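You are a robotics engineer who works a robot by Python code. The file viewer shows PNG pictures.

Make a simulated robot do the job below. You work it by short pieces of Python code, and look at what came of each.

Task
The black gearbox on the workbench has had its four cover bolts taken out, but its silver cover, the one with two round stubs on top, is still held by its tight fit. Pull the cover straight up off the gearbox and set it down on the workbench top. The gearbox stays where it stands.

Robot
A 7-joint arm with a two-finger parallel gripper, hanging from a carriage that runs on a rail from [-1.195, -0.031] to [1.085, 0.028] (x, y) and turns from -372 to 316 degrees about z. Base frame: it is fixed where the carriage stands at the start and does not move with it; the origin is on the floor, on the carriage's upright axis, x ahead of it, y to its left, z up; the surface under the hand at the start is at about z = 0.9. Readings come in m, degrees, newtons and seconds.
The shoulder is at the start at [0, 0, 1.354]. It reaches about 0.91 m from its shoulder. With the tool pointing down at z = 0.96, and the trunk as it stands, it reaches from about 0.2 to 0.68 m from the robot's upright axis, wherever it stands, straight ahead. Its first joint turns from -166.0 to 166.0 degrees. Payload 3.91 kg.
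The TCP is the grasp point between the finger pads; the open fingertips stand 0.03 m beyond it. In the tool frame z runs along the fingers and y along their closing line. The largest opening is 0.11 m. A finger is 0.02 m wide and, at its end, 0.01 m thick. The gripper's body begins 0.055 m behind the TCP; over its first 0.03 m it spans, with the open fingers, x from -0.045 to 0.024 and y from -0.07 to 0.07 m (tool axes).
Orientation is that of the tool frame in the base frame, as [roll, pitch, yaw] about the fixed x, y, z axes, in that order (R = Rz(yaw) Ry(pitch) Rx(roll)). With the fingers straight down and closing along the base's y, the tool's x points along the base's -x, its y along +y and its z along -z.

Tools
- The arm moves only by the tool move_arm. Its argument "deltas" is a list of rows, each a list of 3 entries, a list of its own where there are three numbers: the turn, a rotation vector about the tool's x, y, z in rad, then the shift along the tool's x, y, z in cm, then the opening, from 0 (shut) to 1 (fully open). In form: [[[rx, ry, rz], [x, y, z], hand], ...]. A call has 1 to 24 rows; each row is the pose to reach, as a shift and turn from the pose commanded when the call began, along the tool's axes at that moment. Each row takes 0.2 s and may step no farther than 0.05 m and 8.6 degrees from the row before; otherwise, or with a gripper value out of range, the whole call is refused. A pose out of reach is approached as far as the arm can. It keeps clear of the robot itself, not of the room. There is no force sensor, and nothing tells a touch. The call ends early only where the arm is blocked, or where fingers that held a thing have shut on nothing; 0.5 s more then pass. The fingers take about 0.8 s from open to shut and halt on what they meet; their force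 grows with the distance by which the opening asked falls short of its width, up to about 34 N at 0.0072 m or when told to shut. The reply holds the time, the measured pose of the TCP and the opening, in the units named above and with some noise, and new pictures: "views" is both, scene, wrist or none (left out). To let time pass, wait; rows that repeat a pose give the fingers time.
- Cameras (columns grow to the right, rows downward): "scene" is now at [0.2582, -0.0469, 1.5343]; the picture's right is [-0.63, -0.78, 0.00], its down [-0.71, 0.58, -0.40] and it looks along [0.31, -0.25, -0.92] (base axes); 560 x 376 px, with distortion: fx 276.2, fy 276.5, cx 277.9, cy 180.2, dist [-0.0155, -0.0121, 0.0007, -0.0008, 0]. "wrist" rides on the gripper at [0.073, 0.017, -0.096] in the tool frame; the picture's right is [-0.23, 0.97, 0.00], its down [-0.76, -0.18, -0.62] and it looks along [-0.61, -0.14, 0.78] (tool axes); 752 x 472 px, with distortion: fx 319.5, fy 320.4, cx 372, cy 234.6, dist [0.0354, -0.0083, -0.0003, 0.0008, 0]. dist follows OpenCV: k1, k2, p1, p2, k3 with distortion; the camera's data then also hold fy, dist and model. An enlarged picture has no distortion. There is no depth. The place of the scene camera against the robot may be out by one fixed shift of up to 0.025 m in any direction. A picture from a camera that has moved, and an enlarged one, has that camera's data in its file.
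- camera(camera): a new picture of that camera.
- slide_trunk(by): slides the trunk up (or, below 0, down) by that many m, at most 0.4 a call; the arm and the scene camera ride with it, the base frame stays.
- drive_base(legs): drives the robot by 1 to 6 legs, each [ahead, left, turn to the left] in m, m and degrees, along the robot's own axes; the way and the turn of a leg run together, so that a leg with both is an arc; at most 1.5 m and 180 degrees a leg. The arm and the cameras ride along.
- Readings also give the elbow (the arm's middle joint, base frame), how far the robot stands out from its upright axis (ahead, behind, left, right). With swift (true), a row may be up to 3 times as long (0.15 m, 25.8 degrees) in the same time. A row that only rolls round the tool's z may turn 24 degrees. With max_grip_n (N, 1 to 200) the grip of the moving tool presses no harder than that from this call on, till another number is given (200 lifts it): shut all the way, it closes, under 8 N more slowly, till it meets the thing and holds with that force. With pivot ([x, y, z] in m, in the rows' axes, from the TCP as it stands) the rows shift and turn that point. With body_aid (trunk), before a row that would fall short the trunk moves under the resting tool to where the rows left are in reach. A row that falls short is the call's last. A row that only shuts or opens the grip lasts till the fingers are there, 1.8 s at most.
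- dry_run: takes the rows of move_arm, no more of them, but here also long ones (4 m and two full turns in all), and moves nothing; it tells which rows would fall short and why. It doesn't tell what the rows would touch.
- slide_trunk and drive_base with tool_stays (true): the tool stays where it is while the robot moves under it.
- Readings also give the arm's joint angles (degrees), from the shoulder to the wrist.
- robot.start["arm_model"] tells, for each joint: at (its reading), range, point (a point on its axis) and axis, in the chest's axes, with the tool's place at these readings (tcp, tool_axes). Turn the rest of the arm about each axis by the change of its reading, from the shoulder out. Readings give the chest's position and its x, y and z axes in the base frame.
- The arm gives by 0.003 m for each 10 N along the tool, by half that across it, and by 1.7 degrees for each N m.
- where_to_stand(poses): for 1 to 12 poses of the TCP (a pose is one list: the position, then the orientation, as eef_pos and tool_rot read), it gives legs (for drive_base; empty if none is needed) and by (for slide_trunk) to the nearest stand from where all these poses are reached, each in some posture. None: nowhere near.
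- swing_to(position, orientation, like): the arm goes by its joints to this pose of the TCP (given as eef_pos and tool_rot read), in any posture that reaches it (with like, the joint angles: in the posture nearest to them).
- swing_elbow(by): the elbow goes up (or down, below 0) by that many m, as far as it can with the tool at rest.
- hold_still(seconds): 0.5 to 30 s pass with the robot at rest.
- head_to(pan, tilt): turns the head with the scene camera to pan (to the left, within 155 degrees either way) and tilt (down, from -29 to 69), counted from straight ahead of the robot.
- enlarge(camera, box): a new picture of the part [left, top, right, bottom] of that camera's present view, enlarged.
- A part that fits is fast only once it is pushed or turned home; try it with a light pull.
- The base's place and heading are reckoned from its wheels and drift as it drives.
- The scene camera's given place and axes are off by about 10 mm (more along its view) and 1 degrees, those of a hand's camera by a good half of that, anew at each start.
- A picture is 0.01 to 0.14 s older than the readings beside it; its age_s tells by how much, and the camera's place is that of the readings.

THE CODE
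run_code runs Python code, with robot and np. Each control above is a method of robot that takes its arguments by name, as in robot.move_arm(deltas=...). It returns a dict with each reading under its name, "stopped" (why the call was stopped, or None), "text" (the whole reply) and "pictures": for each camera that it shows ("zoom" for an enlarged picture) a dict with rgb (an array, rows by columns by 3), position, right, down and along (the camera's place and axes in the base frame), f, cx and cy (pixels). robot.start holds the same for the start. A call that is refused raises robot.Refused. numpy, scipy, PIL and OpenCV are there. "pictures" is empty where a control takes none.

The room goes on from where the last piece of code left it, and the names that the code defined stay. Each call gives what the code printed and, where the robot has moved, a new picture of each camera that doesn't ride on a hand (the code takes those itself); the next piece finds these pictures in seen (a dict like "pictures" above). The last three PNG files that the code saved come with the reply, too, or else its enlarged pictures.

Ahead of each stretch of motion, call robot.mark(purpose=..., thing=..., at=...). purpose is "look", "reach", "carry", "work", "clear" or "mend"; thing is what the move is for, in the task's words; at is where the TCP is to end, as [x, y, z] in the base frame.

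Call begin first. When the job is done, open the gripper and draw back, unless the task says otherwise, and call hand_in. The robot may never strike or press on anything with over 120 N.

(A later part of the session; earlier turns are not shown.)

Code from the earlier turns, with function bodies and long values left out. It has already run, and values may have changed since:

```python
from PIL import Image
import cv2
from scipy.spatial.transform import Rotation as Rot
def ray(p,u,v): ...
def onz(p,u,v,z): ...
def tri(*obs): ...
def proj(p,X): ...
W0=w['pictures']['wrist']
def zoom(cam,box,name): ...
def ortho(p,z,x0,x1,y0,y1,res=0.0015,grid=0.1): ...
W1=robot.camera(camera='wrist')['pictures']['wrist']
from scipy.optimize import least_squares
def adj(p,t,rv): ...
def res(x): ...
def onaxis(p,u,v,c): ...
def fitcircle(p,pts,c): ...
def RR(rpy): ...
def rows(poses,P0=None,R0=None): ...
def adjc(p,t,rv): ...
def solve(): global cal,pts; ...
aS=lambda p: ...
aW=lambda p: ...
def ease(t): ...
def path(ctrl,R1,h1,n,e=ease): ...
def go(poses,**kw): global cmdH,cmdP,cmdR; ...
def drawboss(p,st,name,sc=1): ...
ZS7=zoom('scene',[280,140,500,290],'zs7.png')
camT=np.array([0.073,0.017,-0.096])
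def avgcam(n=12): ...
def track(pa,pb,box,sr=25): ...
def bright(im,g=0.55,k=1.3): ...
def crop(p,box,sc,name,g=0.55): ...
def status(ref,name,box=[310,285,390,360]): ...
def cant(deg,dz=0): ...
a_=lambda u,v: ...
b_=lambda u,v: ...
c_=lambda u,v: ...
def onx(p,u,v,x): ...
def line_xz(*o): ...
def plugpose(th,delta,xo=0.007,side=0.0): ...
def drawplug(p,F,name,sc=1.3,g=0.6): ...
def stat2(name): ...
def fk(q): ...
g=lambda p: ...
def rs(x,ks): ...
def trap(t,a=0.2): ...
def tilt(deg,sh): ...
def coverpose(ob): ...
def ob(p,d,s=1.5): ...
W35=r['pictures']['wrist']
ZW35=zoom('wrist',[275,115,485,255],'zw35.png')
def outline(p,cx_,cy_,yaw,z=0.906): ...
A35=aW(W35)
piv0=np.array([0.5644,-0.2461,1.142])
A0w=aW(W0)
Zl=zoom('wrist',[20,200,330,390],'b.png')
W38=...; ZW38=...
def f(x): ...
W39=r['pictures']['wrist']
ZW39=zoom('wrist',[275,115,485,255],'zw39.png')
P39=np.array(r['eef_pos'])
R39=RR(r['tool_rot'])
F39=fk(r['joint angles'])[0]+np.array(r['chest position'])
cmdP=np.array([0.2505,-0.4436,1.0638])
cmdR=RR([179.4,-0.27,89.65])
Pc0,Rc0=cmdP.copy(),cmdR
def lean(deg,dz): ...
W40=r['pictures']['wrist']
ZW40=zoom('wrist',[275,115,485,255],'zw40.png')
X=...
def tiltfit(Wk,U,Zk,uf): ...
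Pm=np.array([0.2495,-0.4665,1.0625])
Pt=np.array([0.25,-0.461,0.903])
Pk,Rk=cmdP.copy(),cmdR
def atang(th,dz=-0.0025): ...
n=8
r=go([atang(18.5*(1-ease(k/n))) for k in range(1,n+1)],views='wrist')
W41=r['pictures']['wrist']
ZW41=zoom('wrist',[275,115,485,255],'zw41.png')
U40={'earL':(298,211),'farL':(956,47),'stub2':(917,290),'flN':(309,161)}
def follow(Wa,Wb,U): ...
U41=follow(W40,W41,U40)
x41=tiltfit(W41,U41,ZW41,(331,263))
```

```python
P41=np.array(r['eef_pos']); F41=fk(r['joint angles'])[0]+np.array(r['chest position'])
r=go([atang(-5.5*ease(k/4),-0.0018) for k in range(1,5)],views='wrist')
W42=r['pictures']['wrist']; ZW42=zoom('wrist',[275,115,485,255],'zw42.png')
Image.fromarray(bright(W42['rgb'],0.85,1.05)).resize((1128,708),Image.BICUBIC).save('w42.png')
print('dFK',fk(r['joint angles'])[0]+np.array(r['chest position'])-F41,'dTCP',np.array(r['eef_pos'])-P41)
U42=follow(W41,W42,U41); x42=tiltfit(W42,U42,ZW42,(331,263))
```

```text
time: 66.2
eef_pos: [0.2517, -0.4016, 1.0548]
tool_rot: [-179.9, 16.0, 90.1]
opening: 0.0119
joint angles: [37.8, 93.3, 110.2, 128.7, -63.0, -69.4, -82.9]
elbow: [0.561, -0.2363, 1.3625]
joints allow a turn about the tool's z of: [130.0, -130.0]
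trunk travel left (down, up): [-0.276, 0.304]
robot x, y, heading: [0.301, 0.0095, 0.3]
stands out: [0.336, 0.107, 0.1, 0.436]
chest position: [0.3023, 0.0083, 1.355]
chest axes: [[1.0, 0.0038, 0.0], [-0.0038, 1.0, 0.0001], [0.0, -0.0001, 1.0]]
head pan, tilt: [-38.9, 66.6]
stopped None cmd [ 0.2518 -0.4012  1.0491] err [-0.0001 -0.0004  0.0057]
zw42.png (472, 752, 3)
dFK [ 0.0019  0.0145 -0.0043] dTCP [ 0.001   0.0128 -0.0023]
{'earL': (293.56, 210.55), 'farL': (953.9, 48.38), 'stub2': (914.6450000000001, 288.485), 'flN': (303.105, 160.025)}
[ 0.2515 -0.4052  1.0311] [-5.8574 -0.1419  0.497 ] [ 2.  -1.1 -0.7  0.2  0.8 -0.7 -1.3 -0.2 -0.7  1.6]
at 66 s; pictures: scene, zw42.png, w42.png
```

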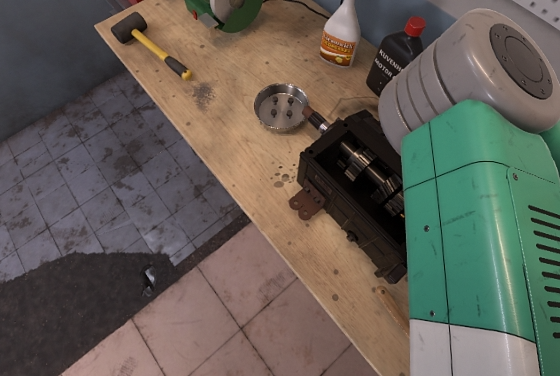

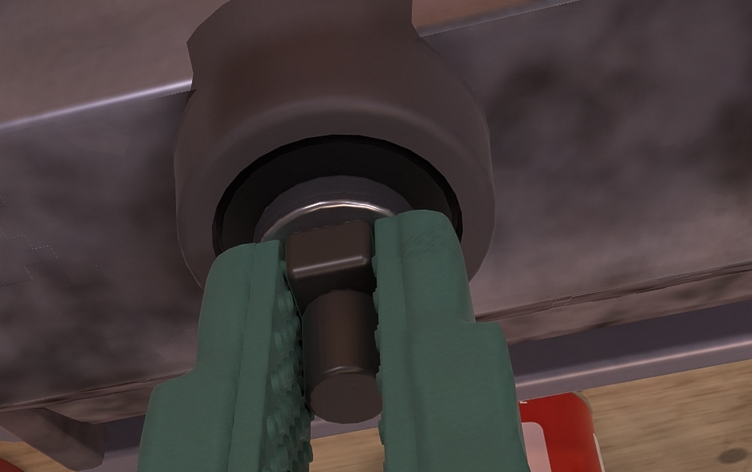

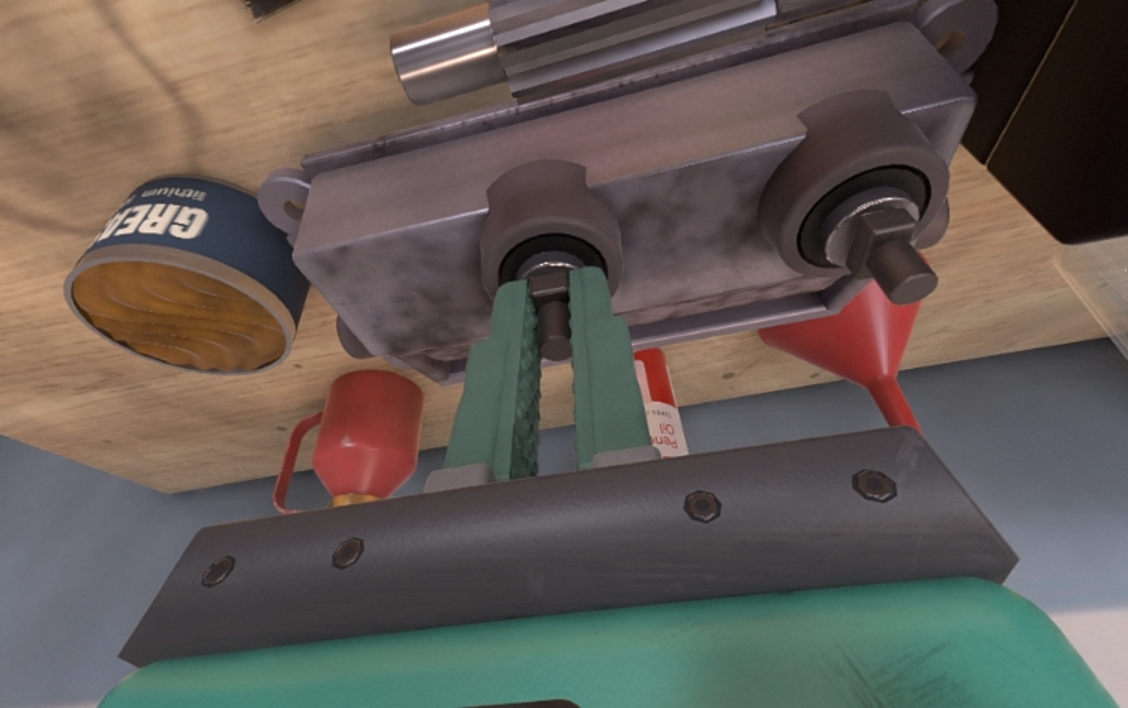

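```python
def benchmask(p):
    hsv=cv2.cvtColor(cv2.GaussianBlur(p['rgb'],(5,5),0),cv2.COLOR_RGB2HSV)
    m=((hsv[...,0]>=8)&(hsv[...,0]<=20)&(hsv[...,1]>70)&(hsv[...,1]<165)&(hsv[...,2]>60)).astype('u1')
    m=cv2.morphologyEx(m,cv2.MORPH_CLOSE,np.ones((5,5),'u1')); m[350:]=0
    return cv2.erode(cv2.morphologyEx(m,cv2.MORPH_OPEN,np.ones((13,13),'u1')),np.ones((13,13),'u1'),borderValue=0)
def projv(p,Xs):
    d=Xs-p['position']; z_=d@p['along']; x=(d@p['right'])/z_; y=(d@p['down'])/z_
    k1,k2,p1,p2,_=p['dist']; r2=x*x+y*y; g_=1+k1*r2+k2*r2*r2
    return (x*g_+2*p1*x*y+p2*(r2+2*x*x))*p['f']+p['cx'],(y*g_+p1*(r2+2*y*y)+2*p2*x*y)*p['fy']+p['cy']
from scipy.ndimage import map_coordinates
def feat_im(p,s1):
    L=np.log(cv2.cvtColor(p['rgb'],cv2.COLOR_RGB2GRAY).astype('f4')+5); m=cv2.dilate(benchmask(p),np.ones((7,7),'u1')).astype('f4')
    bl=lambda s_:cv2.GaussianBlur(L*m,(0,0),s_)/(cv2.GaussianBlur(m,(0,0),s_)+1e-4)
    return (bl(s1)-bl(s1*4))*m
def align(Wr,Wk):
    Ar,Ak=aW(Wr),aW(Wk); m=benchmask(Wr); v,u=np.nonzero(m); v=v[::3];u=u[::3]
    K=np.array([[Ar['f'],0,Ar['cx']],[0,Ar['fy'],Ar['cy']],[0,0,1.]])
    xy=cv2.undistortPoints(np.stack([u,v],1).astype(float)[:,None],K,np.array(Ar['dist'],float))[:,0]
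    d=Ar['along']+xy[:,:1]*Ar['right']+xy[:,1:]*Ar['down']; Xs=Ar['position']+d*((0.903-Ar['position'][2])/d[:,2:])
    mk=benchmask(Wk); x=np.zeros(6)
    for s1 in (4,2,1):
        fr=feat_im(Wr,s1)[v,u]; fk_=feat_im(Wk,s1)
        uu,vv=projv(adj(Ak,x[:3],x[3:]),Xs); ok=map_coordinates(mk,[vv,uu],order=0)>0
        def f(y):
            uu,vv=projv(adj(Ak,y[:3]*1e-3,y[3:]*1e-3),Xs[ok]); return map_coordinates(fk_.astype(float),[vv,uu],order=1)-fr[ok]
        so=least_squares(f,x*1e3,loss='soft_l1',f_scale=0.01); x=so.x*1e-3
    return adj(Ak,x[:3],x[3:]),x,np.std(so.fun)/np.std(fr[ok]),ok.sum()
A41=aW(W41); M41=np.stack([A41[k] for k in('right','down','along')],1); gc=M41.T@(piv0+x41[:3]-A41['position'])
prof=[]
for n,Wk in(('39',W39),('40',W40),('41',W41),('42',W42)):
    Ak,x,q,cnt=align(W41,Wk); Mk=np.stack([Ak[k] for k in('right','down','along')],1)
    rv=np.degrees(Rot.from_matrix(Mk@M41.T).as_rotvec()); g_=Ak['position']+Mk@gc
    print(n,'grip',g_,'rot',rv,'corr',x,round(q,2),cnt); prof.append((rv[0]-0.8,g_[2]-0.903))
prof.sort()
for (a,h1),(b,h2) in zip(prof,prof[1:]):
    a,b=np.radians([a,b]); print(np.degrees([a,b]),np.linalg.solve([[np.cos(a),np.sin(a)],[np.cos(b),np.sin(b)]],[h1,h2]))
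```

```text
39 grip [ 0.2496 -0.4416  1.0415] rot [11.2154 -0.5435 -0.1881] corr [ 0.0002  0.0009  0.0003 -0.0005  0.003   0.0006] 0.46 20899
40 grip [ 0.247  -0.4619  1.0414] rot [19.2585 -0.7834 -0.0231] corr [-0.001   0.0006 -0.0004  0.0002  0.0017  0.001 ] 0.52 18453
41 grip [ 0.2502 -0.4179  1.0359] rot [-0.0008  0.004   0.0017] corr [ 0.     -0.      0.     -0.      0.0001  0.    ] 0.0 23160
42 grip [ 0.251  -0.4065  1.0326] rot [-5.0758  0.1321  0.2405] corr [-0.0006 -0.0013  0.0016  0.0009  0.0004  0.0017] 0.63 18754
[-5.8758 -0.8008] [0.1333 0.0296]
[-0.8008 10.4154] [0.1335 0.04  ]
[10.4154 18.4585] [0.1346 0.0337]
at 66 s; pictures: none, as the robot has not moved
```

```python
crop(W0,[60,125,300,275],4,'a.png',0.9)
A40=aW(W40)
print('can base near edge',onz(A0w,183,144,0.903),onz(A0w,203,168,0.903),onz(aW(Zl),612,271,0.903))
for zz in (1.05,1.08,1.1,1.12,1.14): print(zz,'top',onz(A0w,77,222,zz),onz(A0w,143,238,zz),onz(A0w,109,232,zz))
print('funnel rim',[onz(A40,u/1.5,v/1.5,0.905) for u,v in((760,378),(797,350),(830,318),(950,281),(988,310))],'tip',tri((A40,1051/1.5,508/1.5),(aW(W1),52,76)))
```

```text
can base near edge [ 0.2463 -0.6207  0.903 ] [ 0.2871 -0.6135  0.903 ] [ 0.2834 -0.6087  0.903 ]
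1.05 top [ 0.2639 -0.693   1.05  ] [ 0.3016 -0.6357  1.05  ] [ 0.2846 -0.6683  1.05  ]
1.08 top [ 0.2498 -0.6554  1.08  ] [ 0.2838 -0.6037  1.08  ] [ 0.2685 -0.6331  1.08  ]
1.1 top [ 0.2403 -0.6303  1.1   ] [ 0.2719 -0.5824  1.1   ] [ 0.2577 -0.6096  1.1   ]
1.12 top [ 0.2309 -0.6052  1.12  ] [ 0.26  -0.561  1.12 ] [ 0.247  -0.5861  1.12  ]
1.14 top [ 0.2215 -0.5801  1.14  ] [ 0.2482 -0.5396  1.14  ] [ 0.2362 -0.5627  1.14  ]
funnel rim [array([ 0.3508, -0.6031,  0.905 ]), array([ 0.3738, -0.5864,  0.905 ]), array([ 0.3925, -0.5675,  0.905 ]), array([ 0.4569, -0.5577,  0.905 ]), array([ 0.4811, -0.5821,  0.905 ])] tip (array([ 0.4309, -0.6098,  1.0211]), [0.0002, 0.0002])
at 66 s; pictures: a.png
```

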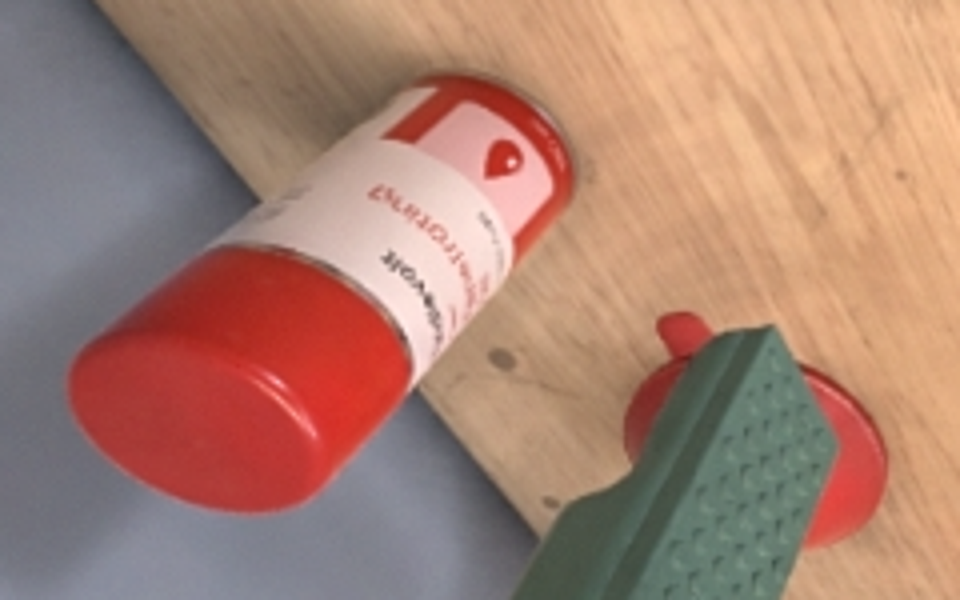

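```python
Pm=np.array([0.2515,-0.4015,1.054]); Pt=np.array([0.251,-0.456,0.9035]); Rk=cmdR
def atang(th,dz=-0.0025):
    Q=Rot.from_rotvec([np.radians(th+5.9),0,0]); Ry=Rot.from_rotvec([0,np.radians(-0.03*(th+5.9)),0])
    return (Pt+(Ry*Q).apply(Pm-Pt)+[0,0,dz],Ry*Q*Rk,0.0)
n=14
pp=[atang(-5.9+39.9*trap(k/n,0.3)) for k in range(1,n+1)]
Pe,Re,_=atang(40)
d=robot.dry_run(deltas=rows(pp+[atang(40),(Pe-0.05*Re.apply([0,0,1]),Re,0.4)]))['text']; print(d,pp[-1][0],Pe)
if d.startswith('every'):
    robot.mark(purpose='carry',thing='silver cover',at=atang(38)[0].tolist())
    r=go(pp,views='wrist')
    W43=r['pictures']['wrist']; ZW43=zoom('wrist',[275,115,485,255],'zw43.png')
    Image.fromarray(bright(W43['rgb'],0.85,1.05)).resize((1128,708),Image.BICUBIC).save('w43.png')
    U43=follow(W41,W43,U41); x43=tiltfit(W43,U43,ZW43,(331,263))
    def corners(x):
        Q=Rot.from_rotvec(x[3:])
        for c in ([0.476,-0.351],[0.69,-0.352]): print(piv0+x[:3]+Q.apply(np.array([*c,1.059])-piv0))
    corners(x43)
```

```text
every row is in reach [ 0.2484 -0.5107  1.0514] [ 0.248  -0.5262  1.0448]
time: 69.3
eef_pos: [0.2471, -0.5133, 1.0563]
tool_rot: [178.3, -24.4, 90.9]
opening: 0.0119
joint angles: [62.3, 87.2, 104.7, 69.4, -107.4, -94.8, -40.7]
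elbow: [0.4359, -0.3216, 1.3285]
joints allow a turn about the tool's z of: [210.0, -150.0]
trunk travel left (down, up): [-0.276, 0.304]
robot x, y, heading: [0.3009, 0.0095, 0.3]
stands out: [0.321, 0.117, 0.095, 0.671]
chest position: [0.2998, 0.0075, 1.3538]
chest axes: [[1.0, 0.0037, -0.0009], [-0.0037, 1.0, -0.0005], [0.0009, 0.0005, 1.0]]
head pan, tilt: [-38.9, 66.6]
stopped None cmd [ 0.2484 -0.5107  1.0514] err [-0.0013 -0.0026  0.0049]
zw43.png (472, 752, 3)
{'earL': (299.665, 212.395), 'farL': (958.3549999999999, 42.95), 'stub2': (911.0300000000001, 296.40500000000003), 'flN': (311.685, 162.38)}
[ 0.2468 -0.5032  1.0321] [35.7655 -3.1586  1.7009] [ 3.1 -1.8  0.3  1.3  0.2 -3.  -2.5 -0.3 -0.8  3.9]
[ 0.1668 -0.5407  0.8983]
[ 0.3804 -0.5391  0.9107]
at 69 s; pictures: scene, zw43.png, w43.png
```

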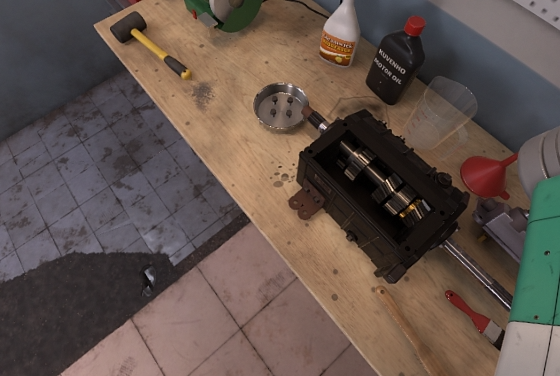

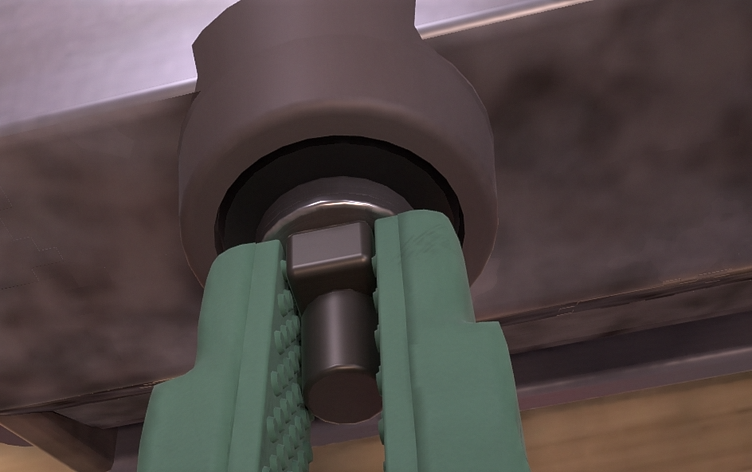

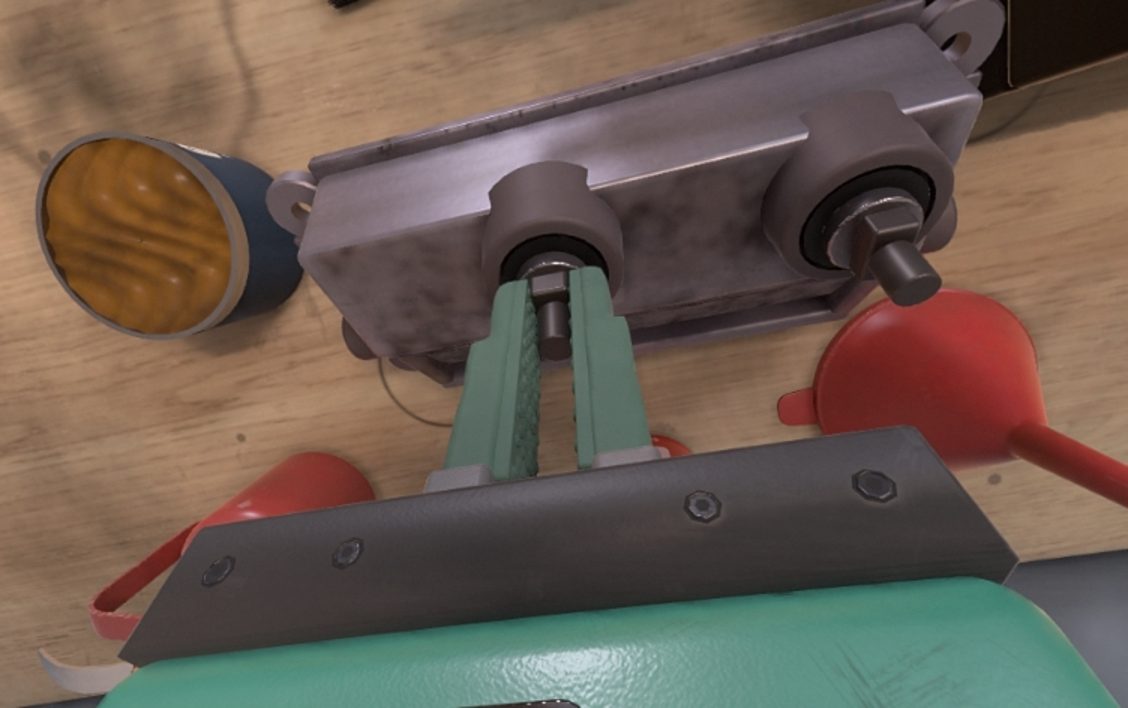

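```python
robot.mark(purpose='clear',thing='silver cover',at=[0.25,-0.50,1.19])
Pr=cmdP+[-0.0005,-0.002,0.0035]; Rr=cmdR
r=go([(Pr,Rr,0.0),(Pr,Rr,0.4)],views='wrist')
W44=robot.camera(camera='wrist')['pictures']['wrist']
Image.fromarray(bright(W44['rgb'],0.85,1.05)).resize((1128,708),Image.BICUBIC).save('w44.png')
U44=follow(W43,W44,U43)
```

```text
time: 70.3
eef_pos: [0.2501, -0.5131, 1.0537]
tool_rot: [178.9, -24.2, 90.6]
opening: 0.044
joint angles: [61.9, 86.9, 104.4, 69.1, -107.2, -94.5, -39.9]
elbow: [0.4385, -0.3209, 1.3261]
joints allow a turn about the tool's z of: [210.0, -150.0]
trunk travel left (down, up): [-0.276, 0.304]
robot x, y, heading: [0.301, 0.0095, 0.3]
stands out: [0.322, 0.111, 0.096, 0.671]
chest position: [0.3016, 0.008, 1.3538]
chest axes: [[1.0, 0.0038, 0.0002], [-0.0038, 1.0, -0.0002], [-0.0002, 0.0002, 1.0]]
head pan, tilt: [-38.9, 66.6]
stopped None cmd [ 0.2479 -0.5127  1.0549] err [ 0.0022 -0.0004 -0.0012]
{'earL': (296.21500000000003, 233.84500000000003), 'farL': (965.3449999999999, 63.665000000000006), 'stub2': (891.6650000000001, 297.14000000000004), 'flN': (304.02, 181.385)}
at 70 s; pictures: scene, w44.png
```

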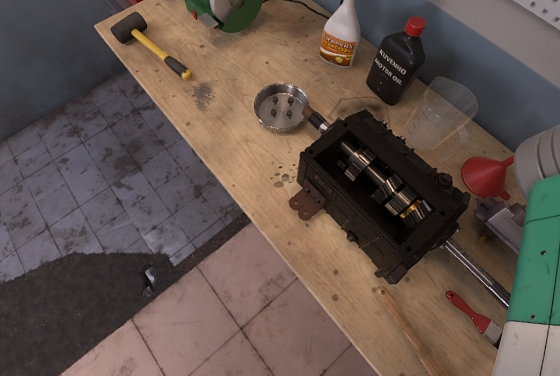

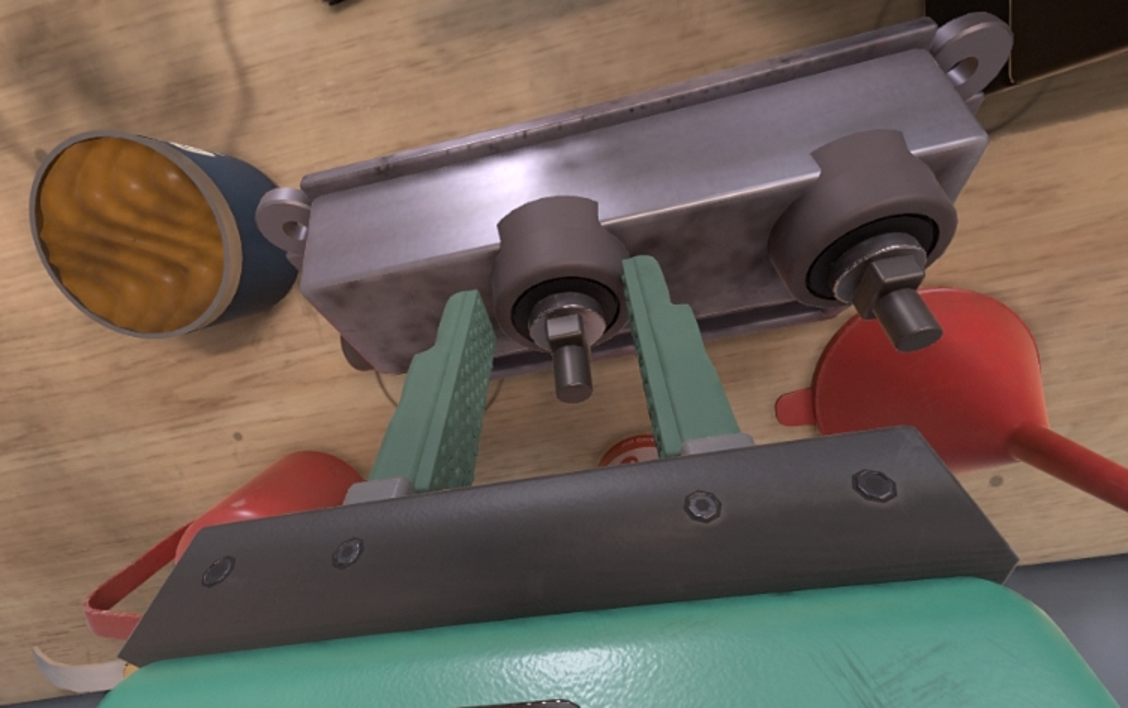

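```python
r=go(path([cmdP-0.05*cmdR.apply([0,0,1]),[0.25,-0.48,1.2]],RR([180,0,90]),0.7,9),views='wrist')
W45=r['pictures']['wrist']; Image.fromarray(W45['rgb']).resize((1128,708),Image.BICUBIC).save('w45.png')
ZS45=zoom('scene',[280,140,500,290],'zs45.png')
print({n:track(ZS7,ZS45,b,14) for n,b in dict(foot=[25,140,90,200],block=[240,305,325,355],bench=[60,260,180,350]).items()})
Z=zoom('scene',[455,170,560,270],'b.png')
Z=zoom('wrist',[190,60,600,300],'c.png')
Image.fromarray(W45['rgb']).resize((1128,708),Image.BICUBIC).save('w45.png')
```

```text
time: 73.2
eef_pos: [0.2516, -0.4773, 1.1963]
tool_rot: [-179.9, -0.4, 90.1]
opening: 0.0761
joint angles: [45.1, 103.5, 93.8, 103.5, -102.7, -83.4, -57.3]
elbow: [0.5203, -0.262, 1.4339]
joints allow a turn about the tool's z of: [230.0, -110.0]
trunk travel left (down, up): [-0.276, 0.304]
robot x, y, heading: [0.3009, 0.0095, 0.3]
stands out: [0.322, 0.108, 0.1, 0.541]
chest position: [0.3014, 0.0076, 1.3535]
chest axes: [[1.0, 0.0038, 0.0], [-0.0038, 1.0, 0.0], [0.0, 0.0, 1.0]]
head pan, tilt: [-38.9, 66.6]
stopped None cmd [ 0.25 -0.48  1.2 ] err [ 0.0016  0.0027 -0.0037]
zs45.png (375, 560, 3)
{'foot': (-0.65, 0.81, 0.98), 'block': (-1.04, 0.63, 0.926), 'bench': (-1.09, 0.23, 0.971)}
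b.png (375, 560, 3)
c.png (472, 752, 3)
at 73 s; pictures: scene, b.png, c.png, w45.png
```

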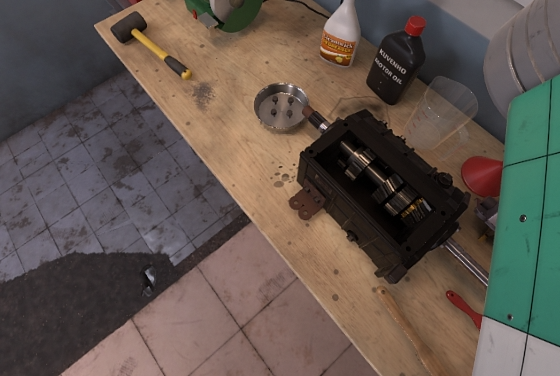

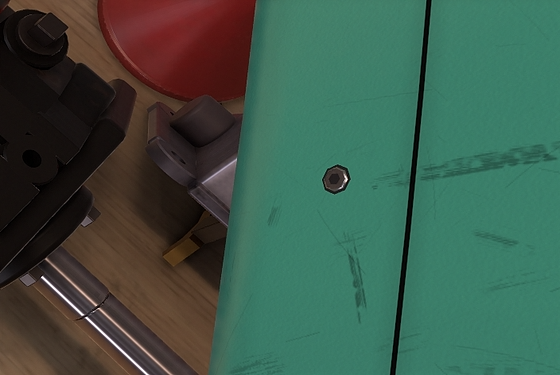

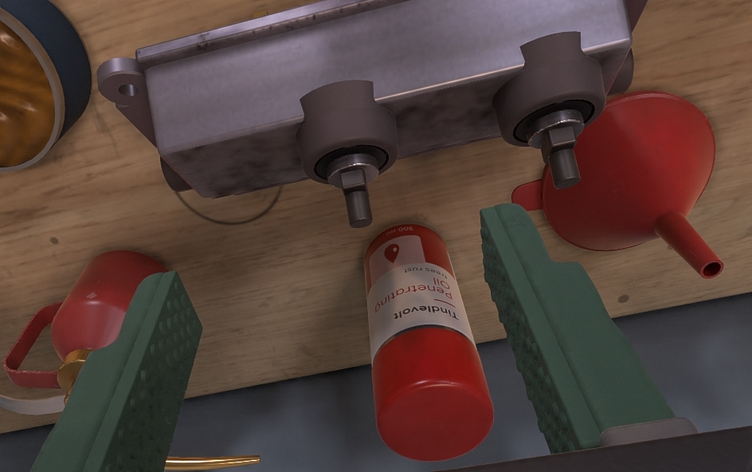

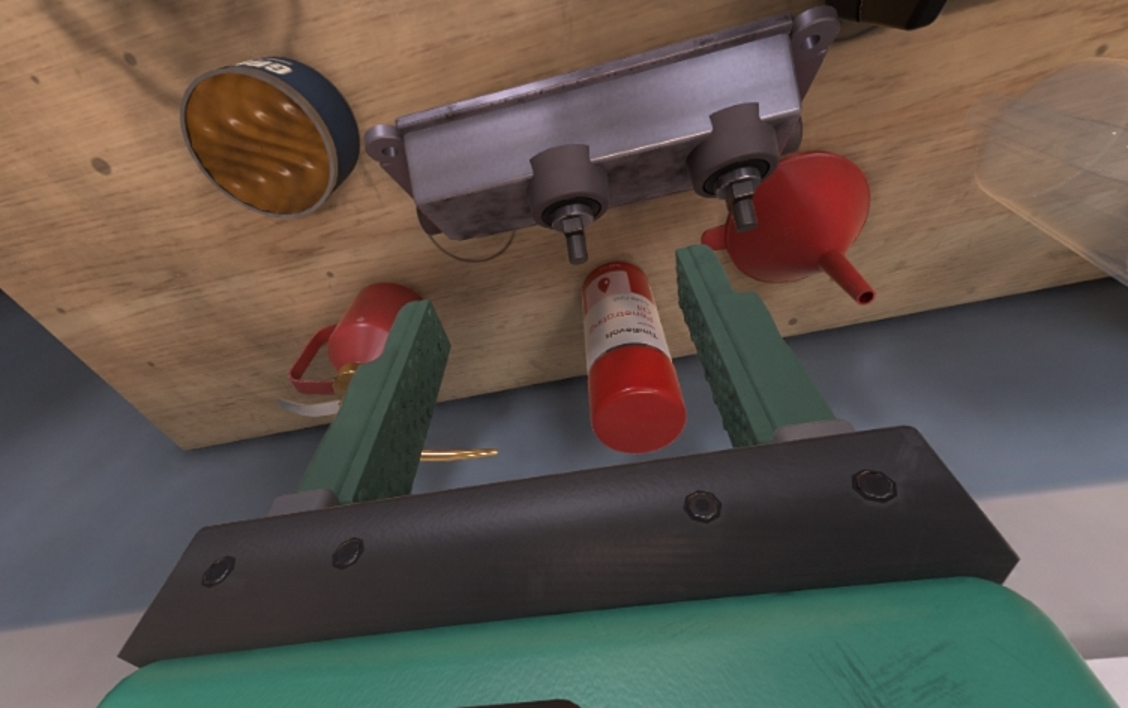

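```python
A45=aW(W45)
print('can top',onz(A45,640/1.5,420/1.5,1.075),'was',onz(A0w,109,232,1.075))
print('funnel tip',onz(A45,866/1.5,297/1.5,1.021),'was [0.431,-0.610]')
print('tin centre',onz(A45,254/1.5,143/1.5,0.965),'was',onz(aW(Zl),153,236,0.965))
print('cover ears',tri((A45,387/1.5,151/1.5),(aW(W44),294/1.5,234/1.5)),tri((A45,814/1.5,42/1.5),(aW(W44),963/1.5,68/1.5)))
print('stub top',tri((A45,578/1.5,260/1.5),(aW(W44),574/1.5,391/1.5)))
```

```text
can top [ 0.2703 -0.6387  1.075 ] was [ 0.2712 -0.639   1.075 ]
funnel tip [ 0.4296 -0.6121  1.021 ] was [0.431,-0.610]
tin centre [ 0.0561 -0.4448  0.965 ] was [ 0.0614 -0.4429  0.965 ]
cover ears (array([ 0.1465, -0.4627,  0.985 ]), [0.0009, 0.0009]) (array([ 0.391 , -0.4601,  0.992 ]), [0.0022, 0.0022])
stub top (array([ 0.253 , -0.52  ,  1.0648]), [0.0008, 0.0008])
at 73 s; pictures: none, as the robot has not moved
```

Request:
hand_in()

```text
Handed in.
```

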